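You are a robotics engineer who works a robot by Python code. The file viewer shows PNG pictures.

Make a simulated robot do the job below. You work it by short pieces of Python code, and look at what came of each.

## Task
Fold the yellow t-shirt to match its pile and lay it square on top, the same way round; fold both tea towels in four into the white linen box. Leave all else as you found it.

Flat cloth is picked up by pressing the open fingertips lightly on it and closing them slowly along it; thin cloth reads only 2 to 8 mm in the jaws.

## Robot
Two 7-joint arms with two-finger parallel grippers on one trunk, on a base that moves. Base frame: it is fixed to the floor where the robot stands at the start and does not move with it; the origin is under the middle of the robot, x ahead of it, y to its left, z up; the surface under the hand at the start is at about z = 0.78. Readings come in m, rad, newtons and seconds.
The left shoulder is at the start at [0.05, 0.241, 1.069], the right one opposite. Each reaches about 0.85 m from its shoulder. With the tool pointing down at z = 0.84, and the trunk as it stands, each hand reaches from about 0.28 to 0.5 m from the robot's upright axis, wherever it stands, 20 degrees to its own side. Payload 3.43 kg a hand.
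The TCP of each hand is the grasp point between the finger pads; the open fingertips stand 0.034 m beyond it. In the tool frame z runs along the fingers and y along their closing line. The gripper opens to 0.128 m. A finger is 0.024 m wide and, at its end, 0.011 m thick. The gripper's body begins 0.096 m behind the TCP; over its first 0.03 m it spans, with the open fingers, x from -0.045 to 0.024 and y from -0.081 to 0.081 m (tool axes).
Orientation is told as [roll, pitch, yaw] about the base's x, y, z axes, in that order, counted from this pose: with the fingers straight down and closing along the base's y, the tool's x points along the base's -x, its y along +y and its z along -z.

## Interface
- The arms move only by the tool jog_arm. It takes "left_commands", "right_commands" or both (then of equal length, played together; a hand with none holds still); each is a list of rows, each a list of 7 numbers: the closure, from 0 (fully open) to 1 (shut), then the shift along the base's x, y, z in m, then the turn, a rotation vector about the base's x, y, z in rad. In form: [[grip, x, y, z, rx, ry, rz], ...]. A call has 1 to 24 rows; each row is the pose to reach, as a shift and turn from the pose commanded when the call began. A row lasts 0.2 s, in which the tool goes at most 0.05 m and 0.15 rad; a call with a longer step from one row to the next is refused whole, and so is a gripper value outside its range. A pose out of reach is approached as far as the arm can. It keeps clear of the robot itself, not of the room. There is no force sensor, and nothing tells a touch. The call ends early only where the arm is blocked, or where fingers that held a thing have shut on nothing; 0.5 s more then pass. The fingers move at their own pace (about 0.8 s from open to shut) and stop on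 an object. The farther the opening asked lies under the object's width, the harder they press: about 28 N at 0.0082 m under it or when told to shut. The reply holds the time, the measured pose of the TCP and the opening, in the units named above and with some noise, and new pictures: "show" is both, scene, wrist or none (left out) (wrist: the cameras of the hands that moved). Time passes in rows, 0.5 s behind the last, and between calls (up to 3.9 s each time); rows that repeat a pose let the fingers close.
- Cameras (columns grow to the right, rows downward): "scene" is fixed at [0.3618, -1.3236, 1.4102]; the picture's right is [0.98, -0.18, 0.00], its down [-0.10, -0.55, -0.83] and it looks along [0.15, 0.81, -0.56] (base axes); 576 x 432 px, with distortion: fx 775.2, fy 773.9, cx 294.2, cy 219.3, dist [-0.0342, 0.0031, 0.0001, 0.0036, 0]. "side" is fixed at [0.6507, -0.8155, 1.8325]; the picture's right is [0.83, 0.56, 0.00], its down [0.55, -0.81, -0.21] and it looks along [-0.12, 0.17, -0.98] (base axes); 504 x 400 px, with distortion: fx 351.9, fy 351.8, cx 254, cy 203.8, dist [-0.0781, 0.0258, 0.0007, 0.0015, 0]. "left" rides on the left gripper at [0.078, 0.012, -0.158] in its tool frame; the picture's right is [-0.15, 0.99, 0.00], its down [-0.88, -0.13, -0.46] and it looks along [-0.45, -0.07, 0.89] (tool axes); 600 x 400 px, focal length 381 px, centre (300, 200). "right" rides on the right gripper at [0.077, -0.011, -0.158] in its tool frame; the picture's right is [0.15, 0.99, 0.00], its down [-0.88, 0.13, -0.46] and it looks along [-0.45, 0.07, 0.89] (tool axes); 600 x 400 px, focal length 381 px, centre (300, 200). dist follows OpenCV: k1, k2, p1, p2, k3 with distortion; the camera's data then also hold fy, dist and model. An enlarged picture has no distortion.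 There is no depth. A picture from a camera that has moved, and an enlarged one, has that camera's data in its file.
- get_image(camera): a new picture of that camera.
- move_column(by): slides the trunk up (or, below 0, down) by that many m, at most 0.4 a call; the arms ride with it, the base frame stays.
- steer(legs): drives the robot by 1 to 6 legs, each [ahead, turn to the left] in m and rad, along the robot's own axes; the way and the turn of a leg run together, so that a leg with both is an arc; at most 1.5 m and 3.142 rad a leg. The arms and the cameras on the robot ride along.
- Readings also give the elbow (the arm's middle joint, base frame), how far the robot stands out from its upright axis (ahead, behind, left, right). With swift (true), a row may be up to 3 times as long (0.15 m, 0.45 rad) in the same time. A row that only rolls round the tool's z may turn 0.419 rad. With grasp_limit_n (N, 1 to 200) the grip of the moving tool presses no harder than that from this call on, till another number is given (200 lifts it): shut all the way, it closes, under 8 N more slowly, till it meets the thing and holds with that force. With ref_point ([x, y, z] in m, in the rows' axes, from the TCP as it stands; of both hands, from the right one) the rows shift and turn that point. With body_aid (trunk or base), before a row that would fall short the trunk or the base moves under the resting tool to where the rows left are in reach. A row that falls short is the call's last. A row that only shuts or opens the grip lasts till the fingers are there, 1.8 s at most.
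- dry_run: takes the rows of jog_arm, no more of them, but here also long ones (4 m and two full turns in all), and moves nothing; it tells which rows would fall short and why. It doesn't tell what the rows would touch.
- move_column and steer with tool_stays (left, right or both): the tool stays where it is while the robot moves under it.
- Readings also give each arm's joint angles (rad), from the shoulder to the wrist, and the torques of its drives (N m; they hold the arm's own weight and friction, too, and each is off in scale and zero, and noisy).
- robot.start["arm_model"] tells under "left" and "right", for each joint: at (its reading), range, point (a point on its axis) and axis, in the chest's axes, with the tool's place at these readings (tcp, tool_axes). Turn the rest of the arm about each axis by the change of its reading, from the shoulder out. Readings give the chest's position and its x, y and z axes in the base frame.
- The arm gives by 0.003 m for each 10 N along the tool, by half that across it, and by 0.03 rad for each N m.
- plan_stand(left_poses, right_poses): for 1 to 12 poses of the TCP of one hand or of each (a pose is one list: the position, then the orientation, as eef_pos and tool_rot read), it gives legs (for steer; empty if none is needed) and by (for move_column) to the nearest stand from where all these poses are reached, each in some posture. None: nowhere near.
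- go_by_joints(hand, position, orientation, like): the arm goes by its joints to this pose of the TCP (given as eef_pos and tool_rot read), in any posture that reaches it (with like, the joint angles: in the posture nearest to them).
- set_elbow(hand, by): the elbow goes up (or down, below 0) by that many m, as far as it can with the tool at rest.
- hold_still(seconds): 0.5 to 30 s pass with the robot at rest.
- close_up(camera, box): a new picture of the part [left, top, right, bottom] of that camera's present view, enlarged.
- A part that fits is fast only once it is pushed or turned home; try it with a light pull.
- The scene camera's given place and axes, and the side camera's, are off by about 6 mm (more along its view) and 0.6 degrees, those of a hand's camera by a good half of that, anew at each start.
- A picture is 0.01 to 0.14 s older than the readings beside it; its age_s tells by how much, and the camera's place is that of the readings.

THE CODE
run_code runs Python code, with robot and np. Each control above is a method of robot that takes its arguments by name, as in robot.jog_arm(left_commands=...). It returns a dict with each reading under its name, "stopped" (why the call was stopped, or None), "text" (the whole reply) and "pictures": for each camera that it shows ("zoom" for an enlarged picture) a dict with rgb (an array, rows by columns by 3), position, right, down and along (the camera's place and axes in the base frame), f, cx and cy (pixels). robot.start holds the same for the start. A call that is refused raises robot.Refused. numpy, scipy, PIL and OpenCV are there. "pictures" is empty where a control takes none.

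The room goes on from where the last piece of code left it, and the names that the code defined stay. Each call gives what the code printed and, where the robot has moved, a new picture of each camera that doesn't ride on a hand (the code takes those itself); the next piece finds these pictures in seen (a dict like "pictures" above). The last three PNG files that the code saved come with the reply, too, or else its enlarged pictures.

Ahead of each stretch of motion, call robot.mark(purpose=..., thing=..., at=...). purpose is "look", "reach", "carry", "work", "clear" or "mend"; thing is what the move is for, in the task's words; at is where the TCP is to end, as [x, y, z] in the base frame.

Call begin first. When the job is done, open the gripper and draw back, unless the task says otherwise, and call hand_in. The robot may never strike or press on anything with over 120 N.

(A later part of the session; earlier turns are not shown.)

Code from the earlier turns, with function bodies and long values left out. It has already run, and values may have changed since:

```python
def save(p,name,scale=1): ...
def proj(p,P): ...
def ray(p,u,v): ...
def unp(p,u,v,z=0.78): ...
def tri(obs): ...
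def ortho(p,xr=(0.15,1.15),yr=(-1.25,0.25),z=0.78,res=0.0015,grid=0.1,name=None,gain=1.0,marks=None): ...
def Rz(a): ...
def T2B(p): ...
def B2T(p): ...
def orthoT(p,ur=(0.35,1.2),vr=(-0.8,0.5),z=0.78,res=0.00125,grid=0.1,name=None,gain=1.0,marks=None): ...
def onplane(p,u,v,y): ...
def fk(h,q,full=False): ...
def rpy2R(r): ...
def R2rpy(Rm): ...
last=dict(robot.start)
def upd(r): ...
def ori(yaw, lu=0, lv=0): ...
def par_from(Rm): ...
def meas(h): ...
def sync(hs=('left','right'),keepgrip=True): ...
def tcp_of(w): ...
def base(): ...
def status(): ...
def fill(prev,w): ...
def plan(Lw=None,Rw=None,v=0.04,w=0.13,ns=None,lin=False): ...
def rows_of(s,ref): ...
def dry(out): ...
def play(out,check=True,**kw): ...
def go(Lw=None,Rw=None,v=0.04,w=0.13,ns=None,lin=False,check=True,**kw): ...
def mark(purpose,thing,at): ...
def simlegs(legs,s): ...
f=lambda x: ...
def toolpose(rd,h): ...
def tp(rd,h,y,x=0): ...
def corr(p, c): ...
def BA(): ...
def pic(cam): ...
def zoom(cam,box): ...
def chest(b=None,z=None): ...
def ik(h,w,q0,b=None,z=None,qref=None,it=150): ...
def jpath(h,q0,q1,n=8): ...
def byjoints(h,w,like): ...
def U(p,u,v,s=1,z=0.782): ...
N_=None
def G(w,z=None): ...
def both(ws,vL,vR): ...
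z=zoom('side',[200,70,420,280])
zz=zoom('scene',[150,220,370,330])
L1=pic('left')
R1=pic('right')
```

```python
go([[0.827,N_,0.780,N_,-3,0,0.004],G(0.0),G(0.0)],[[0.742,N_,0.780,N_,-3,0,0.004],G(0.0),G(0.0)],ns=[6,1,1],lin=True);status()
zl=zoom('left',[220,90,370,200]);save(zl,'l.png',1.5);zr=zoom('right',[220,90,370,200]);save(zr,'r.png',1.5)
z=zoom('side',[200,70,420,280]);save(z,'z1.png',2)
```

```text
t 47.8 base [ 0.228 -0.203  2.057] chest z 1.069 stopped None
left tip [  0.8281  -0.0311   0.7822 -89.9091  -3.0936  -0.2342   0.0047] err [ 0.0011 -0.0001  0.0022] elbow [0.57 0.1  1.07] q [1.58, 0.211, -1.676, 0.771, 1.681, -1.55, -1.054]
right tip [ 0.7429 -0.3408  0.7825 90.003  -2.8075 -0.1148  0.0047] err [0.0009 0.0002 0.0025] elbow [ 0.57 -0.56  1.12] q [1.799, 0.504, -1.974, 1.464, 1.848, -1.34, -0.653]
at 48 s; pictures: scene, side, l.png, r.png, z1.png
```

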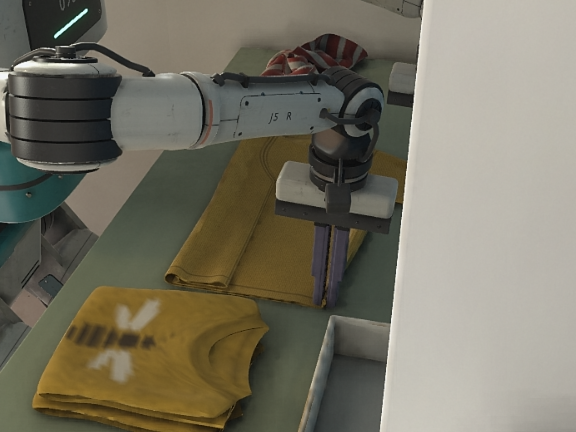

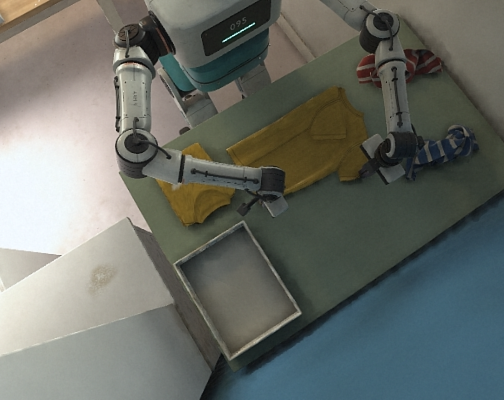

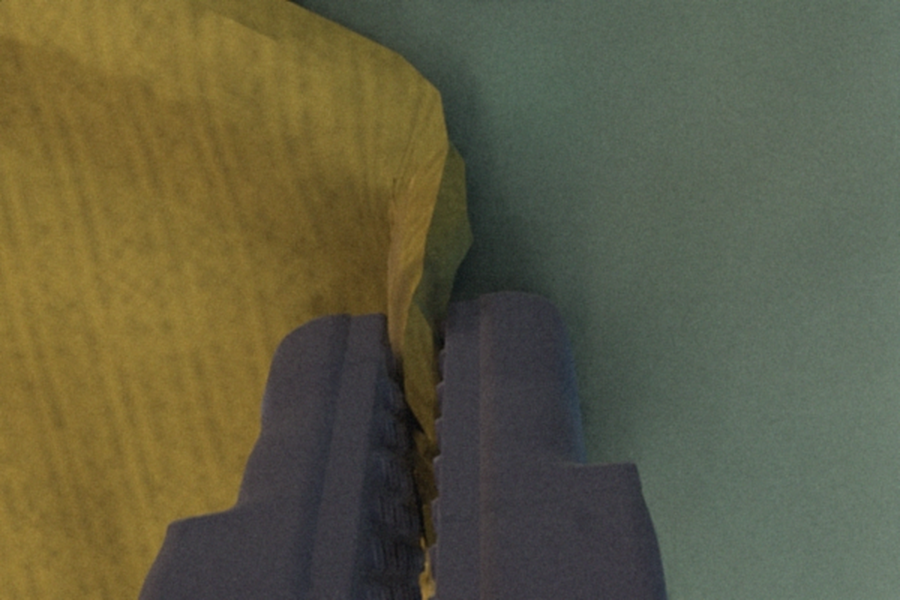

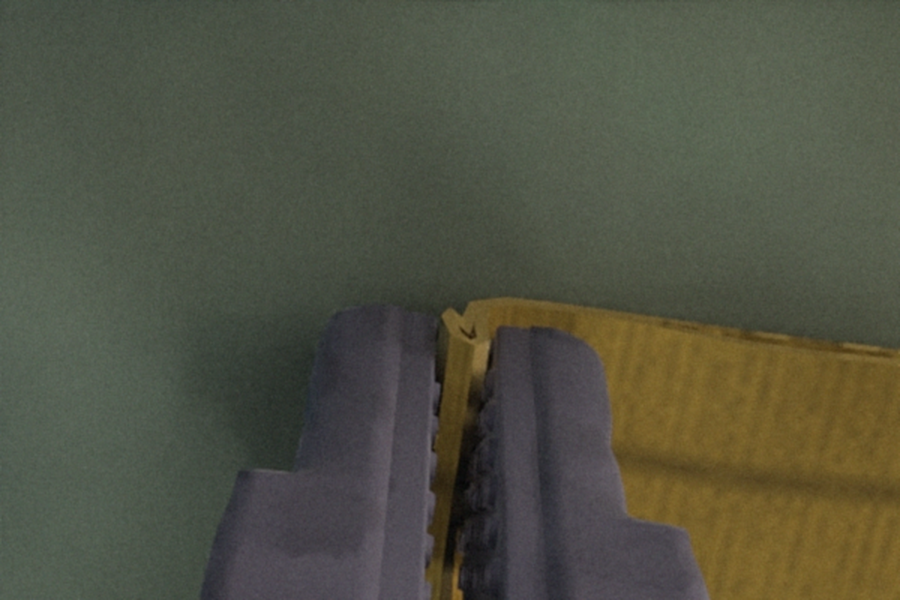

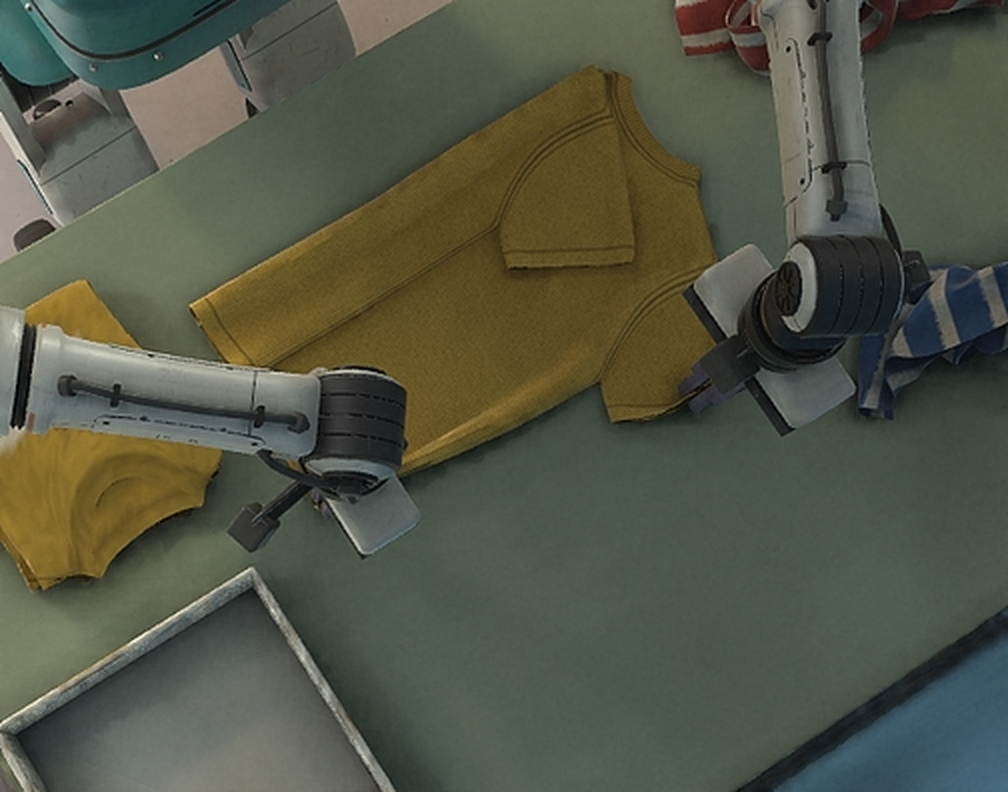

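```python
mark('work','yellow t-shirt',[0.578,-0.031,0.80])
Lw=[];Rw=[]
for a in np.radians([20,45,70,95,120,145,165,176]):
    f=a/np.pi
    Lw.append([0.701+0.124*np.cos(a),-0.031,0.784+0.012*f+0.115*np.sin(a),-90,-3+22*f,0])
    Rw.append([0.701+0.039*np.cos(a),-0.341,0.784+0.010*f+0.040*np.sin(a),90,-3+40*f,0])
out=plan(Lw,Rw,v=0.028);print(len(out['left']));play(out);status()
L1=pic('left');R1=pic('right');save(L1,'l.png',1.5);save(R1,'r.png',1.5)
z=zoom('side',[200,70,420,280]);save(z,'z1.png',2)
```

```text
16
t 51.3 base [ 0.228 -0.203  2.057] chest z 1.0697 stopped None
left tip [  0.5774  -0.0311   0.8038 -90.1894  18.5064  -0.0612   0.0032] err [ 0.0001 -0.0001  0.    ] elbow [0.48 0.27 1.1 ] q [1.709, 0.833, -1.754, 2.48, 1.237, -1.463, 0.063]
right tip [ 0.6623 -0.3406  0.7965 90.0433 36.211  -0.0952  0.0043] err [ 0.0002  0.0004 -0.0001] elbow [ 0.54 -0.61  1.15] q [1.927, 0.663, -2.175, 2.45, 0.819, -1.319, 0.426]
at 51 s; pictures: scene, side, l.png, r.png, z1.png
```

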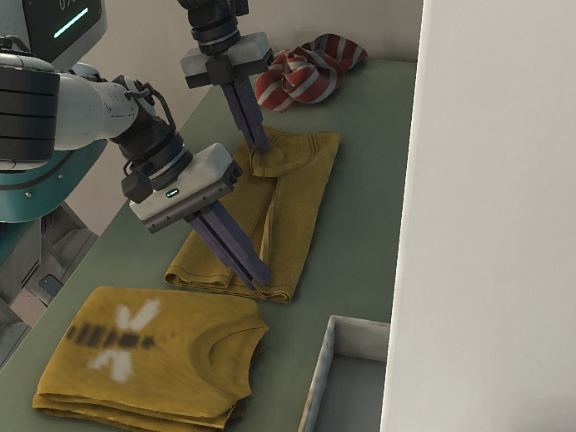

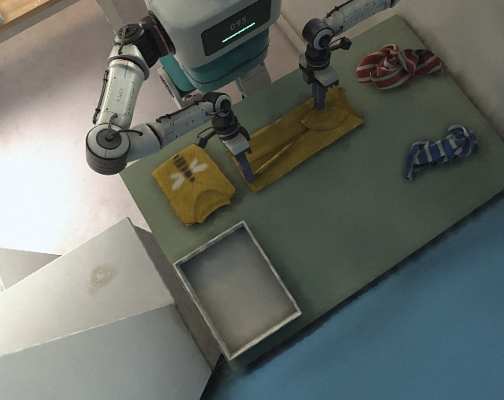

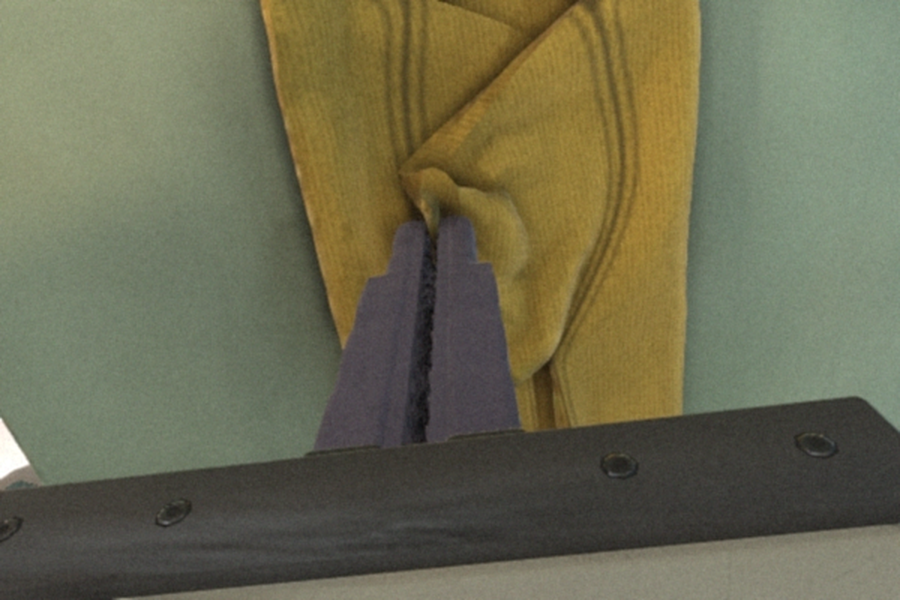

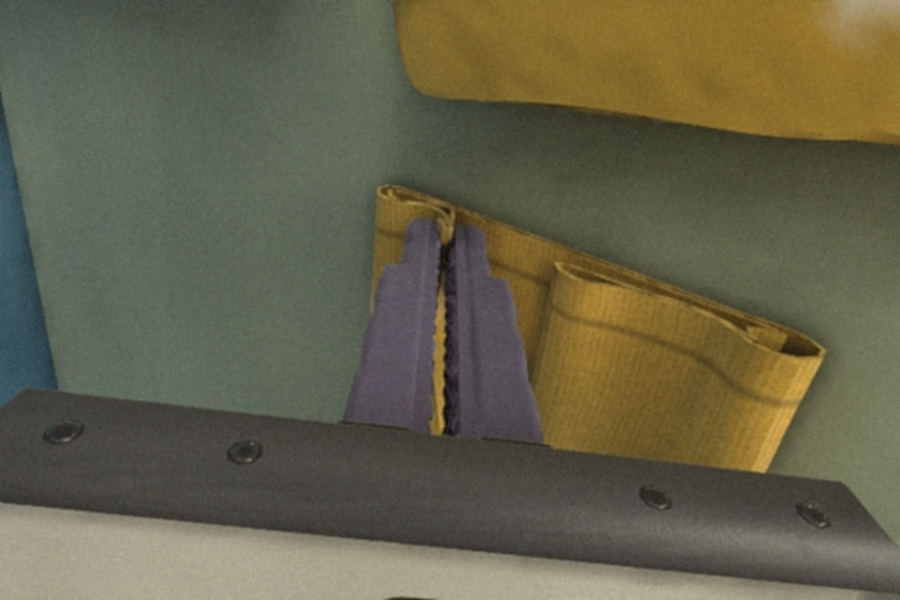

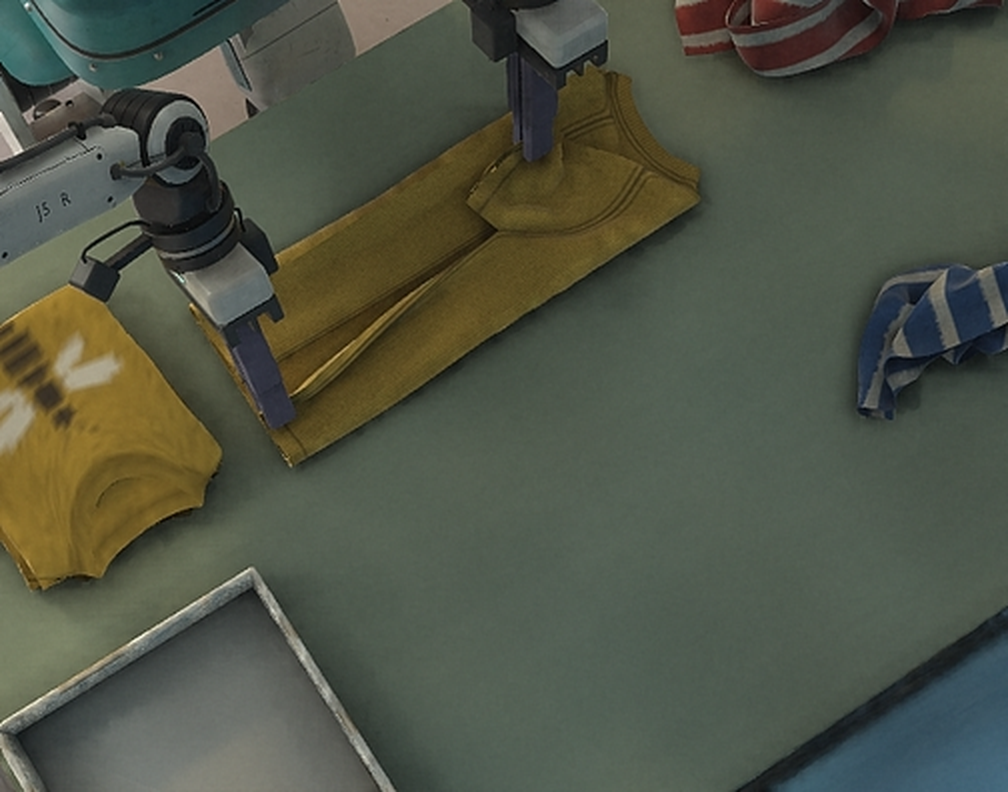

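```python
for k,a in dict(foldH=(190,306),fold2H=(292,466),foldS=(592,66),fold2S=(701,200),mid=(500,331)).items():print(k,U(z,*a,2,0.787))
mark('clear','yellow t-shirt',[0.54,-0.031,0.87])
go([[0.562,N_,0.805,N_,11,0,0.03],[0.54,N_,0.808,N_,5,0,0.04],[0.535,N_,0.83,N_,2,0,0.045],[0.56,0.03,0.90,N_,0,0,0.06]],
   [[0.646,N_,0.799,N_,24,0,0.03],[0.622,N_,0.801,N_,15,0,0.04],[0.612,N_,0.825,N_,8,0,0.045],[0.61,-0.345,0.895,N_,0,0,0.06]],ns=[3,2,1,2],v=0.035);status()
L1=pic('left');R1=pic('right');save(L1,'l.png',1.5);save(R1,'r.png',1.5)
z=zoom('side',[200,70,400,250]);save(z,'z1.png',2)
```

```text
foldH [ 0.5381 -0.3535  0.787 ]
fold2H [ 0.7025 -0.3542  0.787 ]
foldS [0.5351 0.0633 0.787 ]
fold2S [0.6898 0.0703 0.787 ]
mid [ 0.6964 -0.143   0.787 ]
t 53.6 base [ 0.228 -0.203  2.057] chest z 1.0685 stopped None
left tip [  0.5599   0.0301   0.9004 -90.0175  -0.0001  -0.1719   0.0601] err [-0.0001  0.0001  0.0004] elbow [0.43 0.3  1.12] q [1.88, 1.0, -1.541, 2.21, 1.881, -1.7, -0.379]
right tip [ 0.6094 -0.3446  0.8956 90.1206 -0.2294  0.1141  0.0598] err [-0.0006  0.0004  0.0006] elbow [ 0.5  -0.62  1.2 ] q [2.154, 0.73, -1.913, 2.051, 1.983, -1.44, -0.314]
at 54 s; pictures: scene, side, l.png, r.png, z1.png
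```

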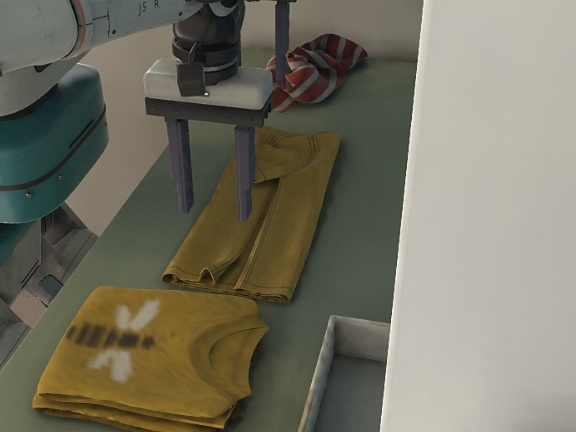

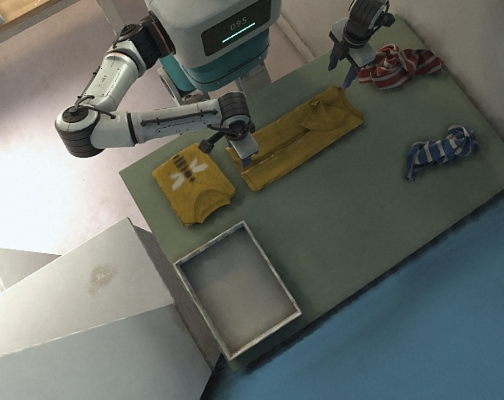

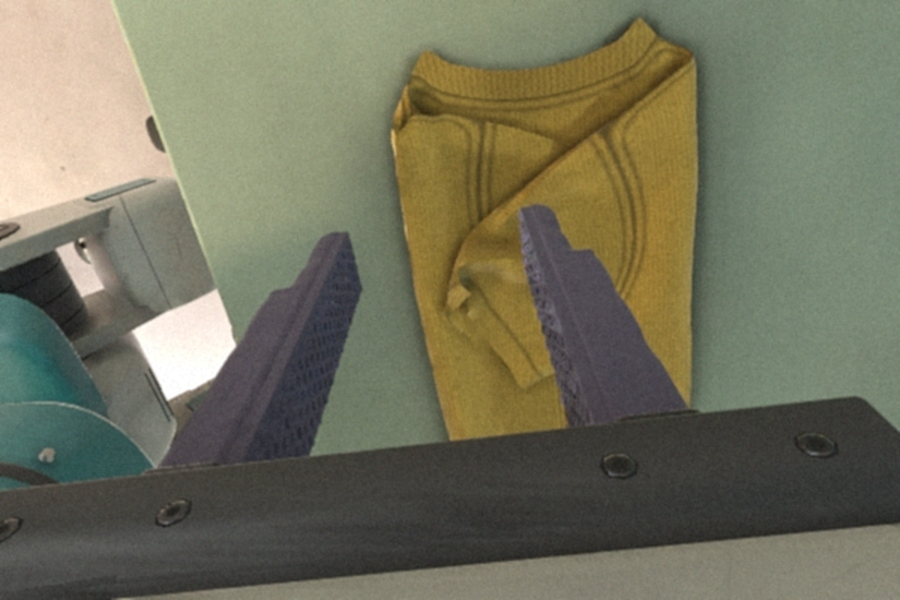

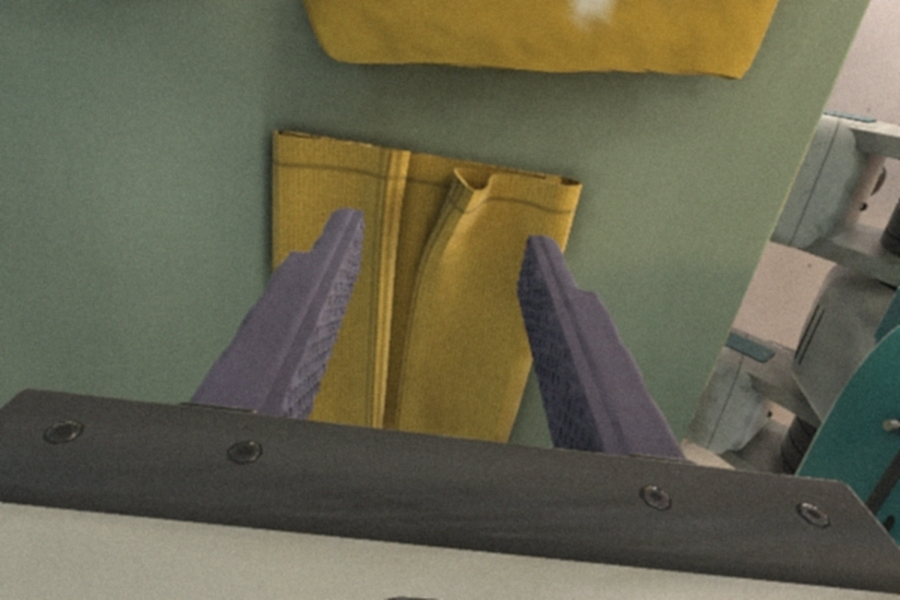

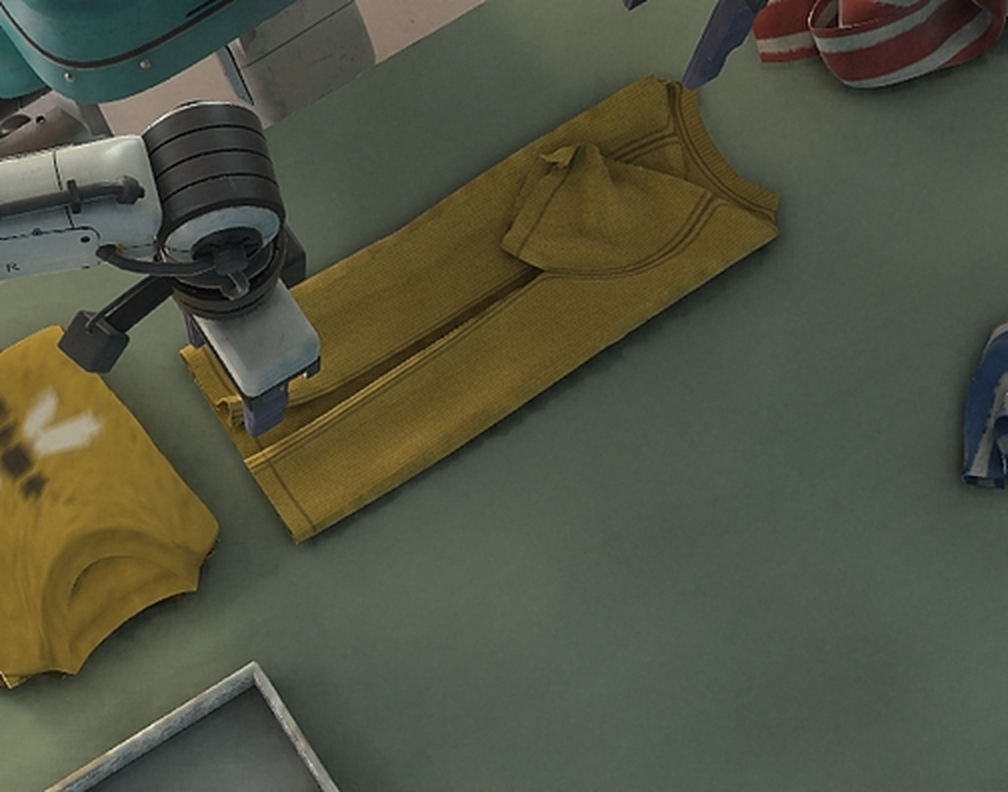

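```python
orthoT(z,ur=(0.45,0.80),vr=(-0.42,0.15),z=0.788,res=0.0005,grid=0.05,name='o.png',gain=1.4)
zz=zoom('scene',[150,230,310,320]);save(zz,'z2.png',1.8)
zz=zoom('scene',[220,110,350,200]);save(zz,'z3.png',1.8)
```

```text
at 54 s; pictures: o.png, z2.png, z3.png
```

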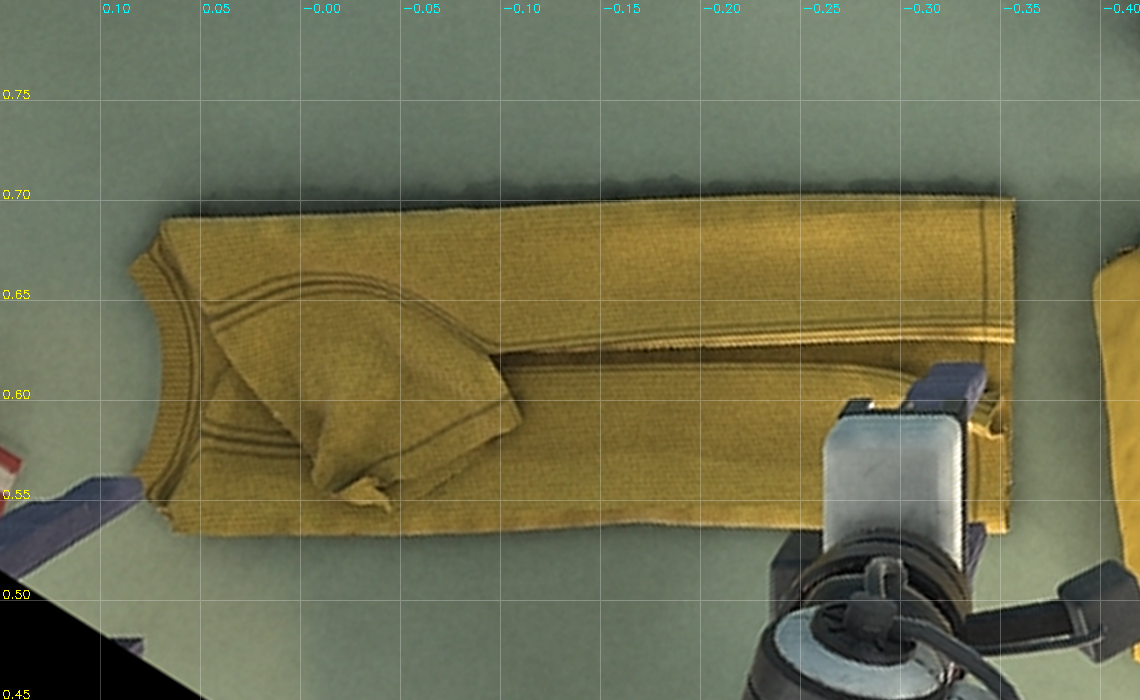

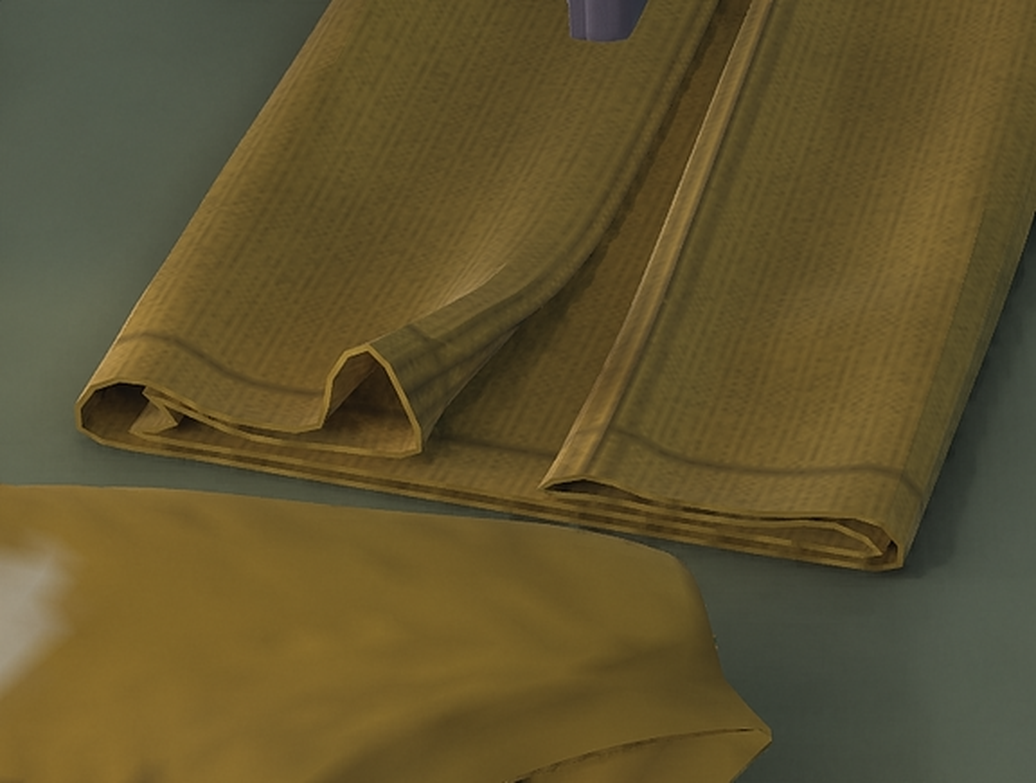

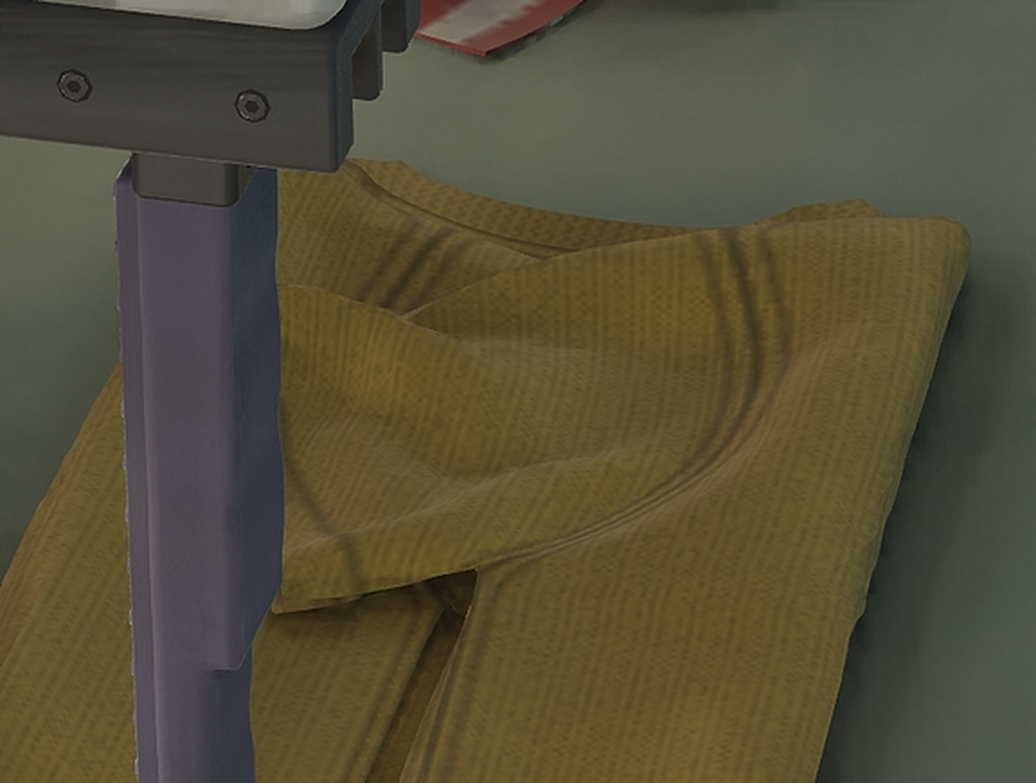

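```python
zs=zoom('side',[290,85,350,135]);save(zs,'z1.png',1.6)
zl=zoom('left',[250,130,400,280]);save(zl,'z2.png',1.4)
print(B2T(tri([(z,541/2,157/2),(L1,447/1.5,308/1.5)])[0]),B2T(tri([(z,585/2,143/2),(L1,462/1.5,245/1.5)])[0]))
Lw=[[0.683,-0.2,0.88,-180,0,0,0.04],[0.683,-0.34,0.79,-180,0,0,0.04],[0.683,-0.14,0.93,-180,0,-8],[0.683,0.035,0.81,-180,0,-12]]
Rw=[[0.555,-0.36,0.88,0,15,0,0.04],[0.555,-0.34,0.79,0,15,0,0.04],[0.555,-0.14,0.93,0,15,-5],[0.555,0.035,0.81,0,15,-8]]
print(dry(plan(Lw,Rw)))
```

```text
[ 0.5514 -0.0494  0.7977] [ 0.562  -0.0136  0.7956]
left hand would fall short: row 16 (row 16: the arm would meet the robot's body; short by 0.007 m and 0.0 rad; another posture of the arm reaches the last pose; with body_aid the robot looks for a place from which the rows are in reach)
right hand would fall short: row 13, 14, 15, 16, 22, 23, 24 (row 13: joint 4 at its end (1 is at the shoulder); short by 0.01 m and 0.0 rad; no clear posture reaches the last pose from here; it does with the tool turned by [0.471, -0.192, 0.14] rad about the base axes; with body_aid the robot looks for a place from which the rows are in reach)
at 54 s; pictures: scene, side, z1.png, z2.png
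```

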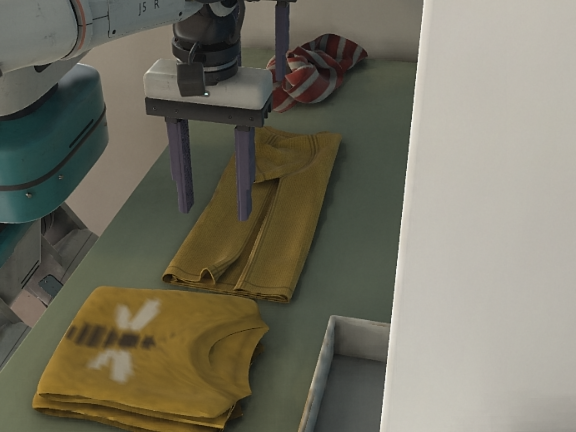

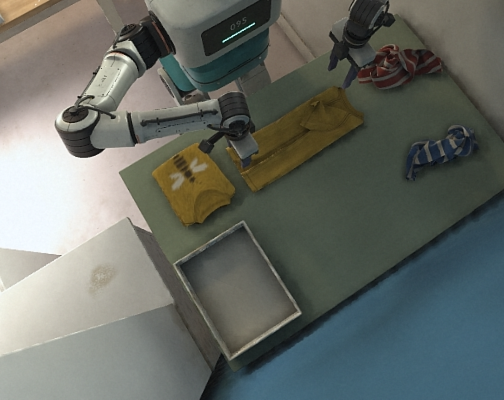

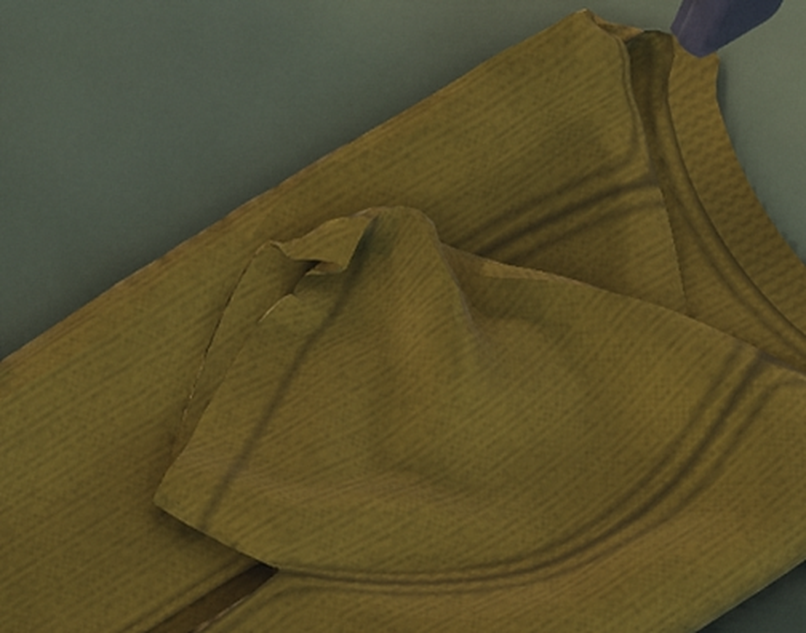

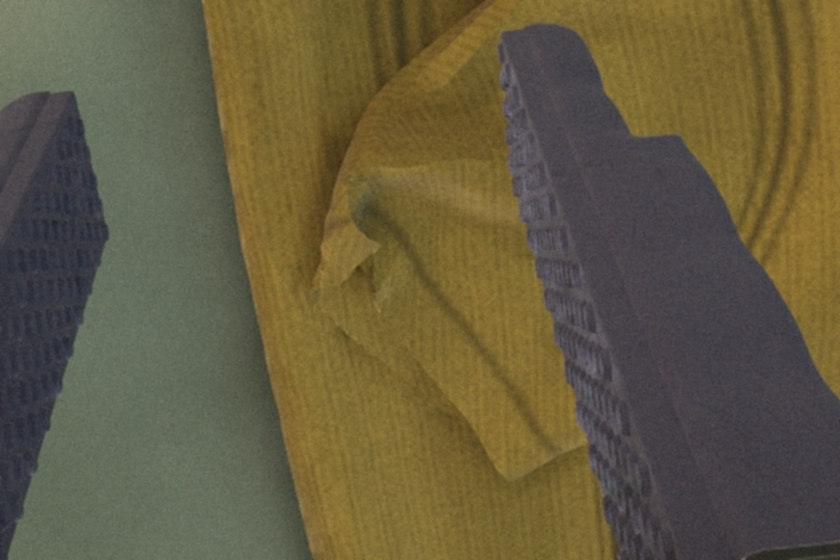

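```python
mark('mend','yellow t-shirt',[0.61,-0.343,0.79])
go(None,[[0.572,-0.343,0.83,90,0,0,0.004],[0.570,-0.343,0.792,90,0,0,0.004],[0.590,-0.343,0.7895],[0.612,-0.343,0.7895],[0.618,-0.345,0.82]],v=[0.035,0.02,0.008,0.008,0.02],ns=[3,0,0,0,0])
mark('reach','yellow t-shirt',[0.622,-0.342,0.785])
out=plan([[0.60,-0.08,0.89,-55,0,0,0.05],[0.622,-0.335,0.835,0,0,0,0.042]],[[0.63,-0.48,0.92,65,0,0,0.03],[0.64,-0.60,0.95,20,0,0,0.06]]);print(dry(out))
play(out);status()
L1=pic('left');save(L1,'l.png',1.5)
zz=zoom('scene',[150,230,310,320]);save(zz,'z2.png',1.8)
```

```text
every row is in reach
t 59.7 base [ 0.228 -0.203  2.057] chest z 1.069 stopped None
left tip [ 0.6224 -0.335   0.8346  0.1087 -0.1146 -0.0002  0.0428] err [ 0.0004 -0.     -0.0004] elbow [ 0.56 -0.04  1.14] q [1.815, -0.257, -1.731, 1.239, 1.869, -1.443, 1.419]
right tip [ 0.64   -0.5998  0.9504 19.8184 -0.1467  0.069   0.0601] err [-0.      0.0002  0.0004] elbow [ 0.38 -0.73  1.14] q [2.382, 1.272, -2.054, 1.772, 1.852, -1.82, 0.171]
at 60 s; pictures: scene, side, l.png, z2.png
```

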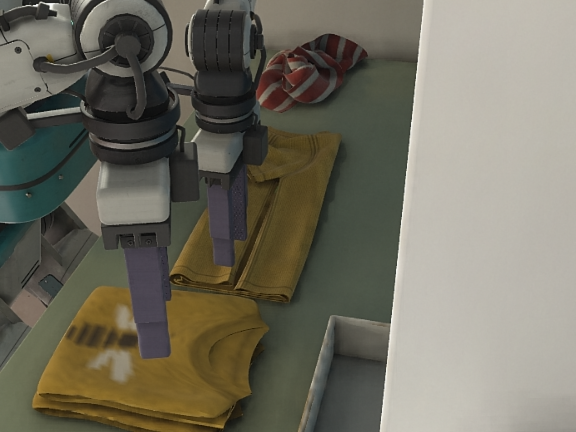

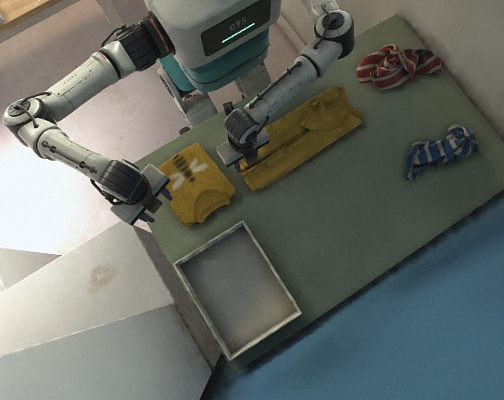

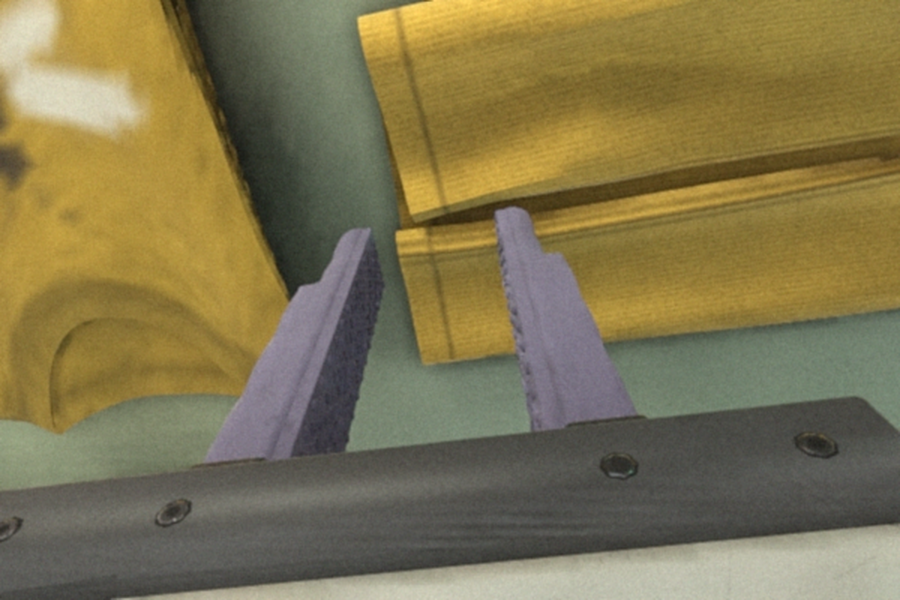

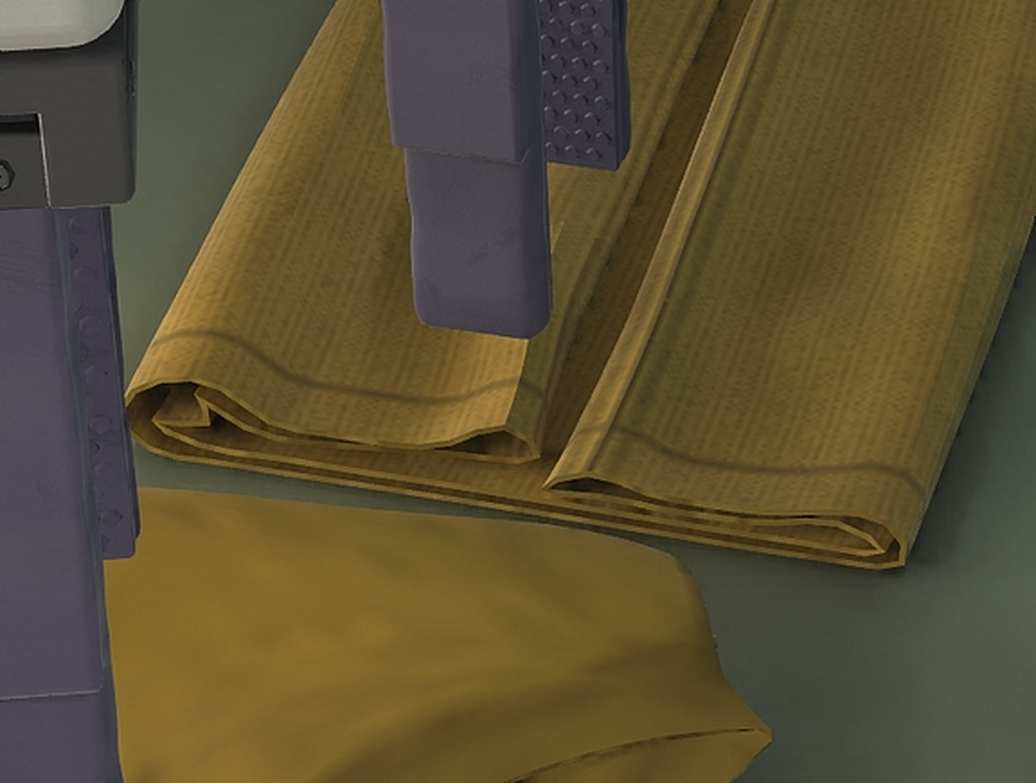

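```python
print(U(L1,415,222,1.5,0.786),U(L1,397,232,1.5,0.786),U(L1,358,17,1.5,0.787),U(L1,424,364,1.5,0.786),U(L1,495,205,1.5,0.786),U(L1,495,218,1.5,0.786))
go([[0.624,-0.339,0.795,0,0,7,0.044],[0.624,-0.339,0.786],[0.624,-0.339,0.781]],None,v=[0.02,0.006,0.004]);status()
L1=pic('left');save(L1,'l.png',1.5)
```

```text
[ 0.6275 -0.3476  0.786 ] [ 0.631  -0.3564  0.786 ] [ 0.5438 -0.3553  0.787 ] [ 0.7024 -0.3556  0.786 ] [ 0.6247 -0.3115  0.786 ] [ 0.6306 -0.3121  0.786 ]
DRY: left hand would fall short: row 2, 3, 4, 5, 6, 7 (row 2: the arm would meet the robot's body; short by 0.014 m and 0.052 rad; no clear posture reaches the last pose from here; it does with the tool turned by [-0.244, 0.105, 0.0] rad about the base axes; with body_aid the robot looks for a place from which the rows are in reach)
Traceback (most recent call last):
  File "code29", line 3, in <module>
    go([[0.624,-0.339,0.795,0,0,7,0.044],[0.624,-0.339,0.786],[0.624,-0.339,0.781]],None,v=[0.02,0.006,0.004]);status()
    ~~^^^^^^^^^^^^^^^^^^^^^^^^^^^^^^^^^^^^^^^^^^^^^^^^^^^^^^^^^^^^^^^^^^^^^^^^^^^^^^^^^^^^^^^^^^^^^^^^^^^^^^^^
  File "code9", line 85, in go
    return play(plan(Lw,Rw,v,w,ns,lin),check,**kw)
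  File "code9", line 76, in play
    if 'every row is in reach' not in t: print('DRY:',t);raise RuntimeError('not in reach')
                                                         ^^^^^^^^^^^^^^^^^^^^^^^^^^^^^^^^^^
RuntimeError: not in reach
at 60 s; pictures: scene, side
```

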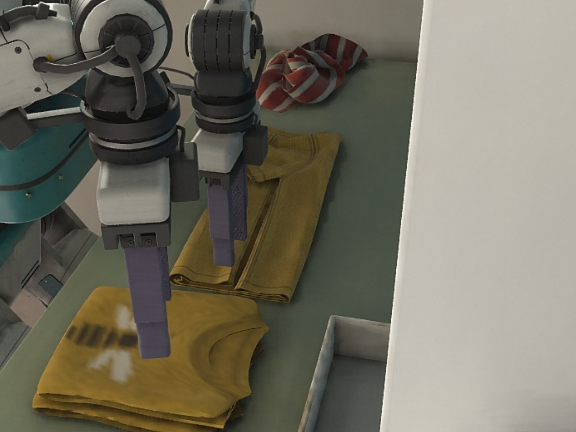

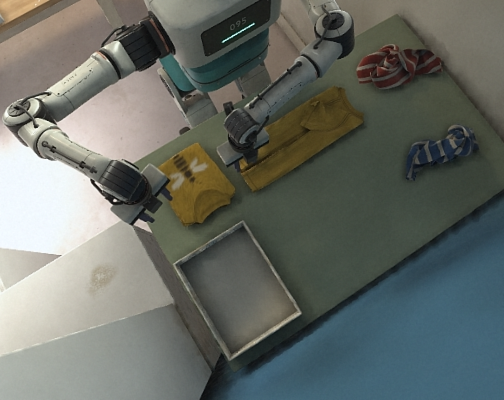

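```python
for lu,lv in [(0,0),(0,3),(-6,5),(-10,7),(-12,7),(-15,7)]:
    print(lu,lv,dry(plan([[0.624,-0.339,0.795,0,lu,lv,0.044],[0.624,-0.339,0.781]],None))[:130])
for b in [(0.228,-0.203,2),(0.19,-0.2,-5),(0.2,-0.2,-12),(0.17,-0.195,-12)]:
    print(b)
    for h,w,q0 in [('left',[0.624,-0.339,0.781,0,0,7,0],last['left_joint angles']),('left',[0.62,0.035,0.81,0,0,-45,0],last['left_joint angles']),('right',[0.62,-0.12,0.785,0,0,14,0],[1.9,0.46,-1.85,1.19,1.9,-1.56,0.5]),('right',[0.49,-0.495,0.83,90,25,0,0],[1.9,0.46,-1.85,1.19,1.9,-1.56,0.5])]:
        q,e,P=ik(h,w,q0,b=b);print('  ',h,q.round(2),round(e,3),P[3].round(2))
```

```text
0 0 every row is in reach
0 3 every row is in reach
-6 5 left hand would fall short: row 1, 2, 3 (row 1: the arm would meet the robot's body; short by 0.01 m and 0.035 rad; no clear postu
-10 7 left hand would fall short: row 1, 2, 3, 4 (row 1: the arm would meet the robot's body; short by 0.007 m and 0.052 rad; no clear p
-12 7 left hand would fall short: row 1, 2, 3, 4 (row 1: the arm would meet the robot's body; short by 0.007 m and 0.07 rad; no clear po
-15 7 left hand would fall short: row 1, 2, 3, 4, 5 (row 1: the arm would meet the robot's body; short by 0.004 m and 0.052 rad; no clea
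(0.228, -0.203, 2)
   left [ 1.67 -0.37 -1.77  1.08  1.75 -1.53  1.4 ] 0.004 [ 0.55 -0.08  1.09]
   left [ 1.48  1.34 -1.68  1.83  2.28 -1.11  0.2 ] 0.0 [0.35 0.34 1.06]
   right [ 1.79  0.19 -1.88  1.75  1.75 -1.03  1.53] 0.0 [ 0.59 -0.47  1.13]
   right [ 2.01  2.42 -1.89  2.48  1.24 -1.56 -0.9 ] 0.252 [ 0.1  -0.67  0.97]
(0.19, -0.2, -5)
   left [ 1.72 -0.26 -1.86  1.06  1.84 -1.48  1.36] 0.0 [ 0.54 -0.09  1.11]
   left [ 1.53  1.44 -1.74  1.79  2.31 -1.11  0.17] 0.0 [0.35 0.33 1.06]
   right [ 1.73  0.03 -1.84  1.48  1.83 -1.1   1.28] 0.0 [ 0.53 -0.46  1.11]
   right [ 2.07  1.6  -2.03  2.48  1.22 -1.39 -0.48] 0.125 [ 0.2  -0.75  1.06]
(0.2, -0.2, -12)
   left [ 1.75 -0.08 -1.88  1.28  1.83 -1.44  1.51] 0.0 [ 0.59 -0.08  1.12]
   left [ 1.67  1.69 -1.88  1.91  2.28 -1.12  0.17] 0.0 [0.35 0.33 1.06]
   right [ 1.72 -0.11 -1.81  1.38  1.85 -1.12  1.21] 0.0 [ 0.51 -0.46  1.11]
   right [ 2.03  1.35 -2.02  2.48  1.22 -1.3  -0.41] 0.093 [ 0.21 -0.76  1.1 ]
(0.17, -0.195, -12)
   left [ 1.73 -0.12 -1.88  1.13  1.84 -1.47  1.4 ] 0.0 [ 0.55 -0.09  1.11]
   left [ 1.62  1.59 -1.84  1.81  2.31 -1.12  0.16] 0.0 [0.35 0.33 1.06]
   right [ 1.69 -0.14 -1.8   1.24  1.88 -1.16  1.1 ] 0.0 [ 0.48 -0.44  1.1 ]
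   right [ 2.01  1.26 -2.01  2.48  1.23 -1.25 -0.42] 0.037 [ 0.21 -0.75  1.11]
at 60 s; pictures: scene, side
```

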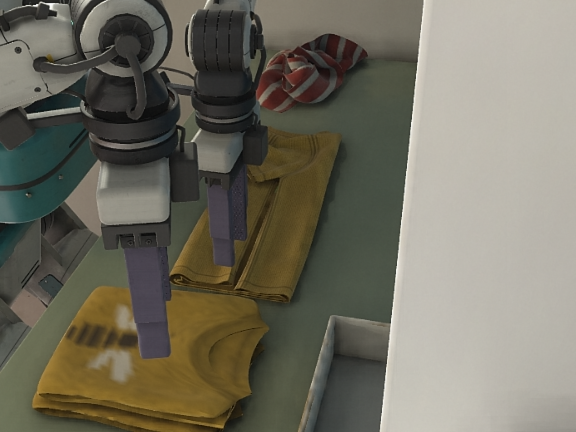

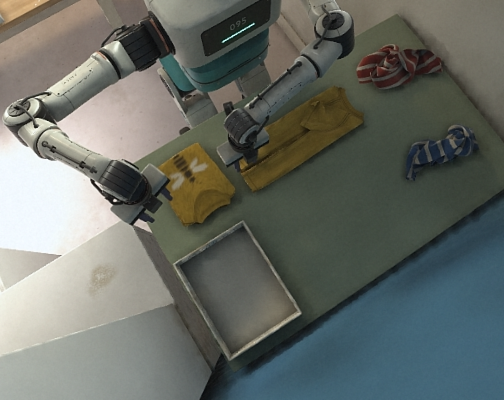

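```python
r=upd(robot.steer(legs=[[-0.09,-0.245]],tool_stays='left'));print(r['stopped']);sync();status()
go([[0.625,-0.339,0.795,0,0,7,0.044],[0.625,-0.339,0.786],[0.625,-0.339,0.781]],None,v=[0.02,0.006,0.004]);status()
L1=pic('left');save(L1,'l.png',1.5)
```

```text
None
t 62.7 base [  0.143  -0.195 -11.923] chest z 1.0698 stopped None
left tip [ 0.6217 -0.336   0.8346 -0.1775 -0.1153 -0.2288  0.0428] err [0. 0. 0.] elbow [ 0.53 -0.05  1.13] q [1.775, -0.005, -1.777, 1.141, 1.847, -1.468, 1.314]
right tip [ 0.4394 -0.6818  0.9498  6.0102 -0.024   0.2279  0.0601] err [0. 0. 0.] elbow [ 0.16 -0.74  1.14] q [2.367, 1.278, -2.037, 1.772, 1.847, -1.824, 0.166]
t 64.3 base [  0.143  -0.195 -11.923] chest z 1.07 stopped None
left tip [ 0.625  -0.3387  0.7839 -0.164   0.2494  6.8748  0.0428] err [0.     0.0003 0.0029] elbow [ 0.52 -0.09  1.1 ] q [1.677, -0.155, -1.845, 0.942, 1.791, -1.517, 1.267]
right tip [ 0.4389 -0.6816  0.9503  6.0102 -0.024   0.2279  0.0601] err [-0.0005  0.0002  0.0005] elbow [ 0.16 -0.74  1.14] q [2.367, 1.279, -2.037, 1.772, 1.847, -1.824, 0.166]
at 64 s; pictures: scene, side, l.png
```

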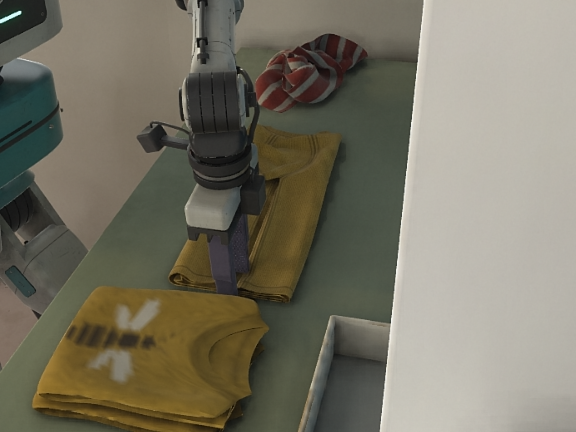

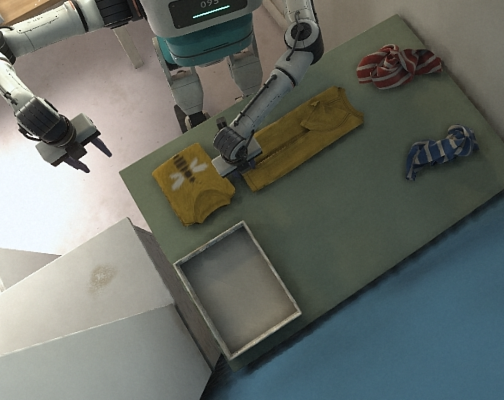

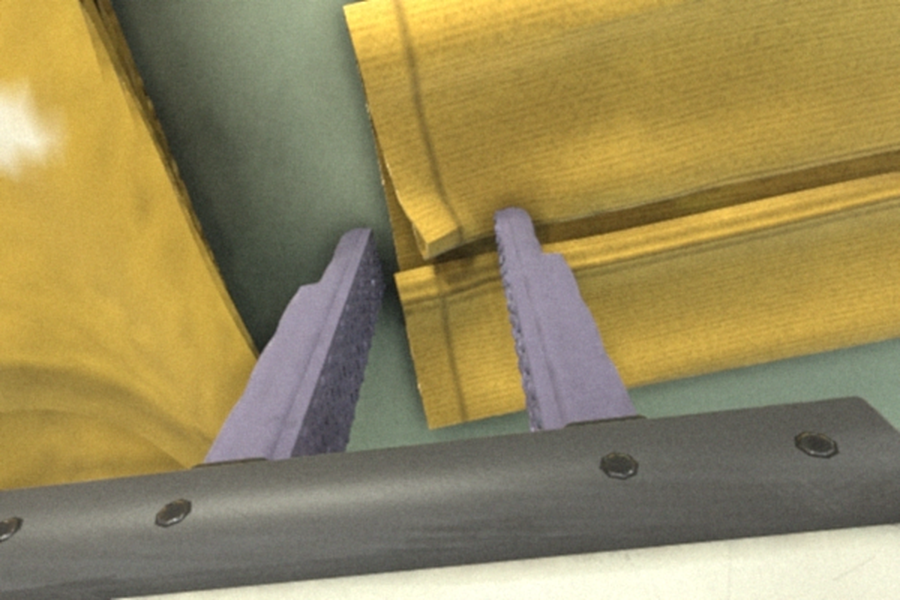

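```python
mark('work','yellow t-shirt',[0.62,0.04,0.81])
go([[0.625,-0.332,0.7812,0,0,9,0.030],[0.625,-0.326,0.7814,0,0,12,0.018],[0.625,-0.322,0.782,0,0,14,0.006],G(0),G(0)],None,ns=[2,2,2,1,1],lin=True);status()
zl=zoom('left',[200,80,400,260]);save(zl,'l.png',1.5)
zz=zoom('scene',[150,230,310,320]);save(zz,'z2.png',1.8)
```

```text
t 66.6 base [  0.143  -0.195 -11.923] chest z 1.0699 stopped None
left tip [ 0.6249 -0.3223  0.7834  0.0082  0.1137 13.9802  0.004 ] err [-0.0001 -0.0003  0.0014] elbow [ 0.51 -0.11  1.09] q [1.667, -0.229, -1.878, 0.836, 1.782, -1.623, 1.236]
right tip [ 0.439  -0.6817  0.9501  6.0102 -0.024   0.2279  0.0601] err [-0.0004  0.      0.0003] elbow [ 0.16 -0.74  1.14] q [2.367, 1.279, -2.037, 1.772, 1.847, -1.824, 0.166]
at 67 s; pictures: scene, side, l.png, z2.png
```

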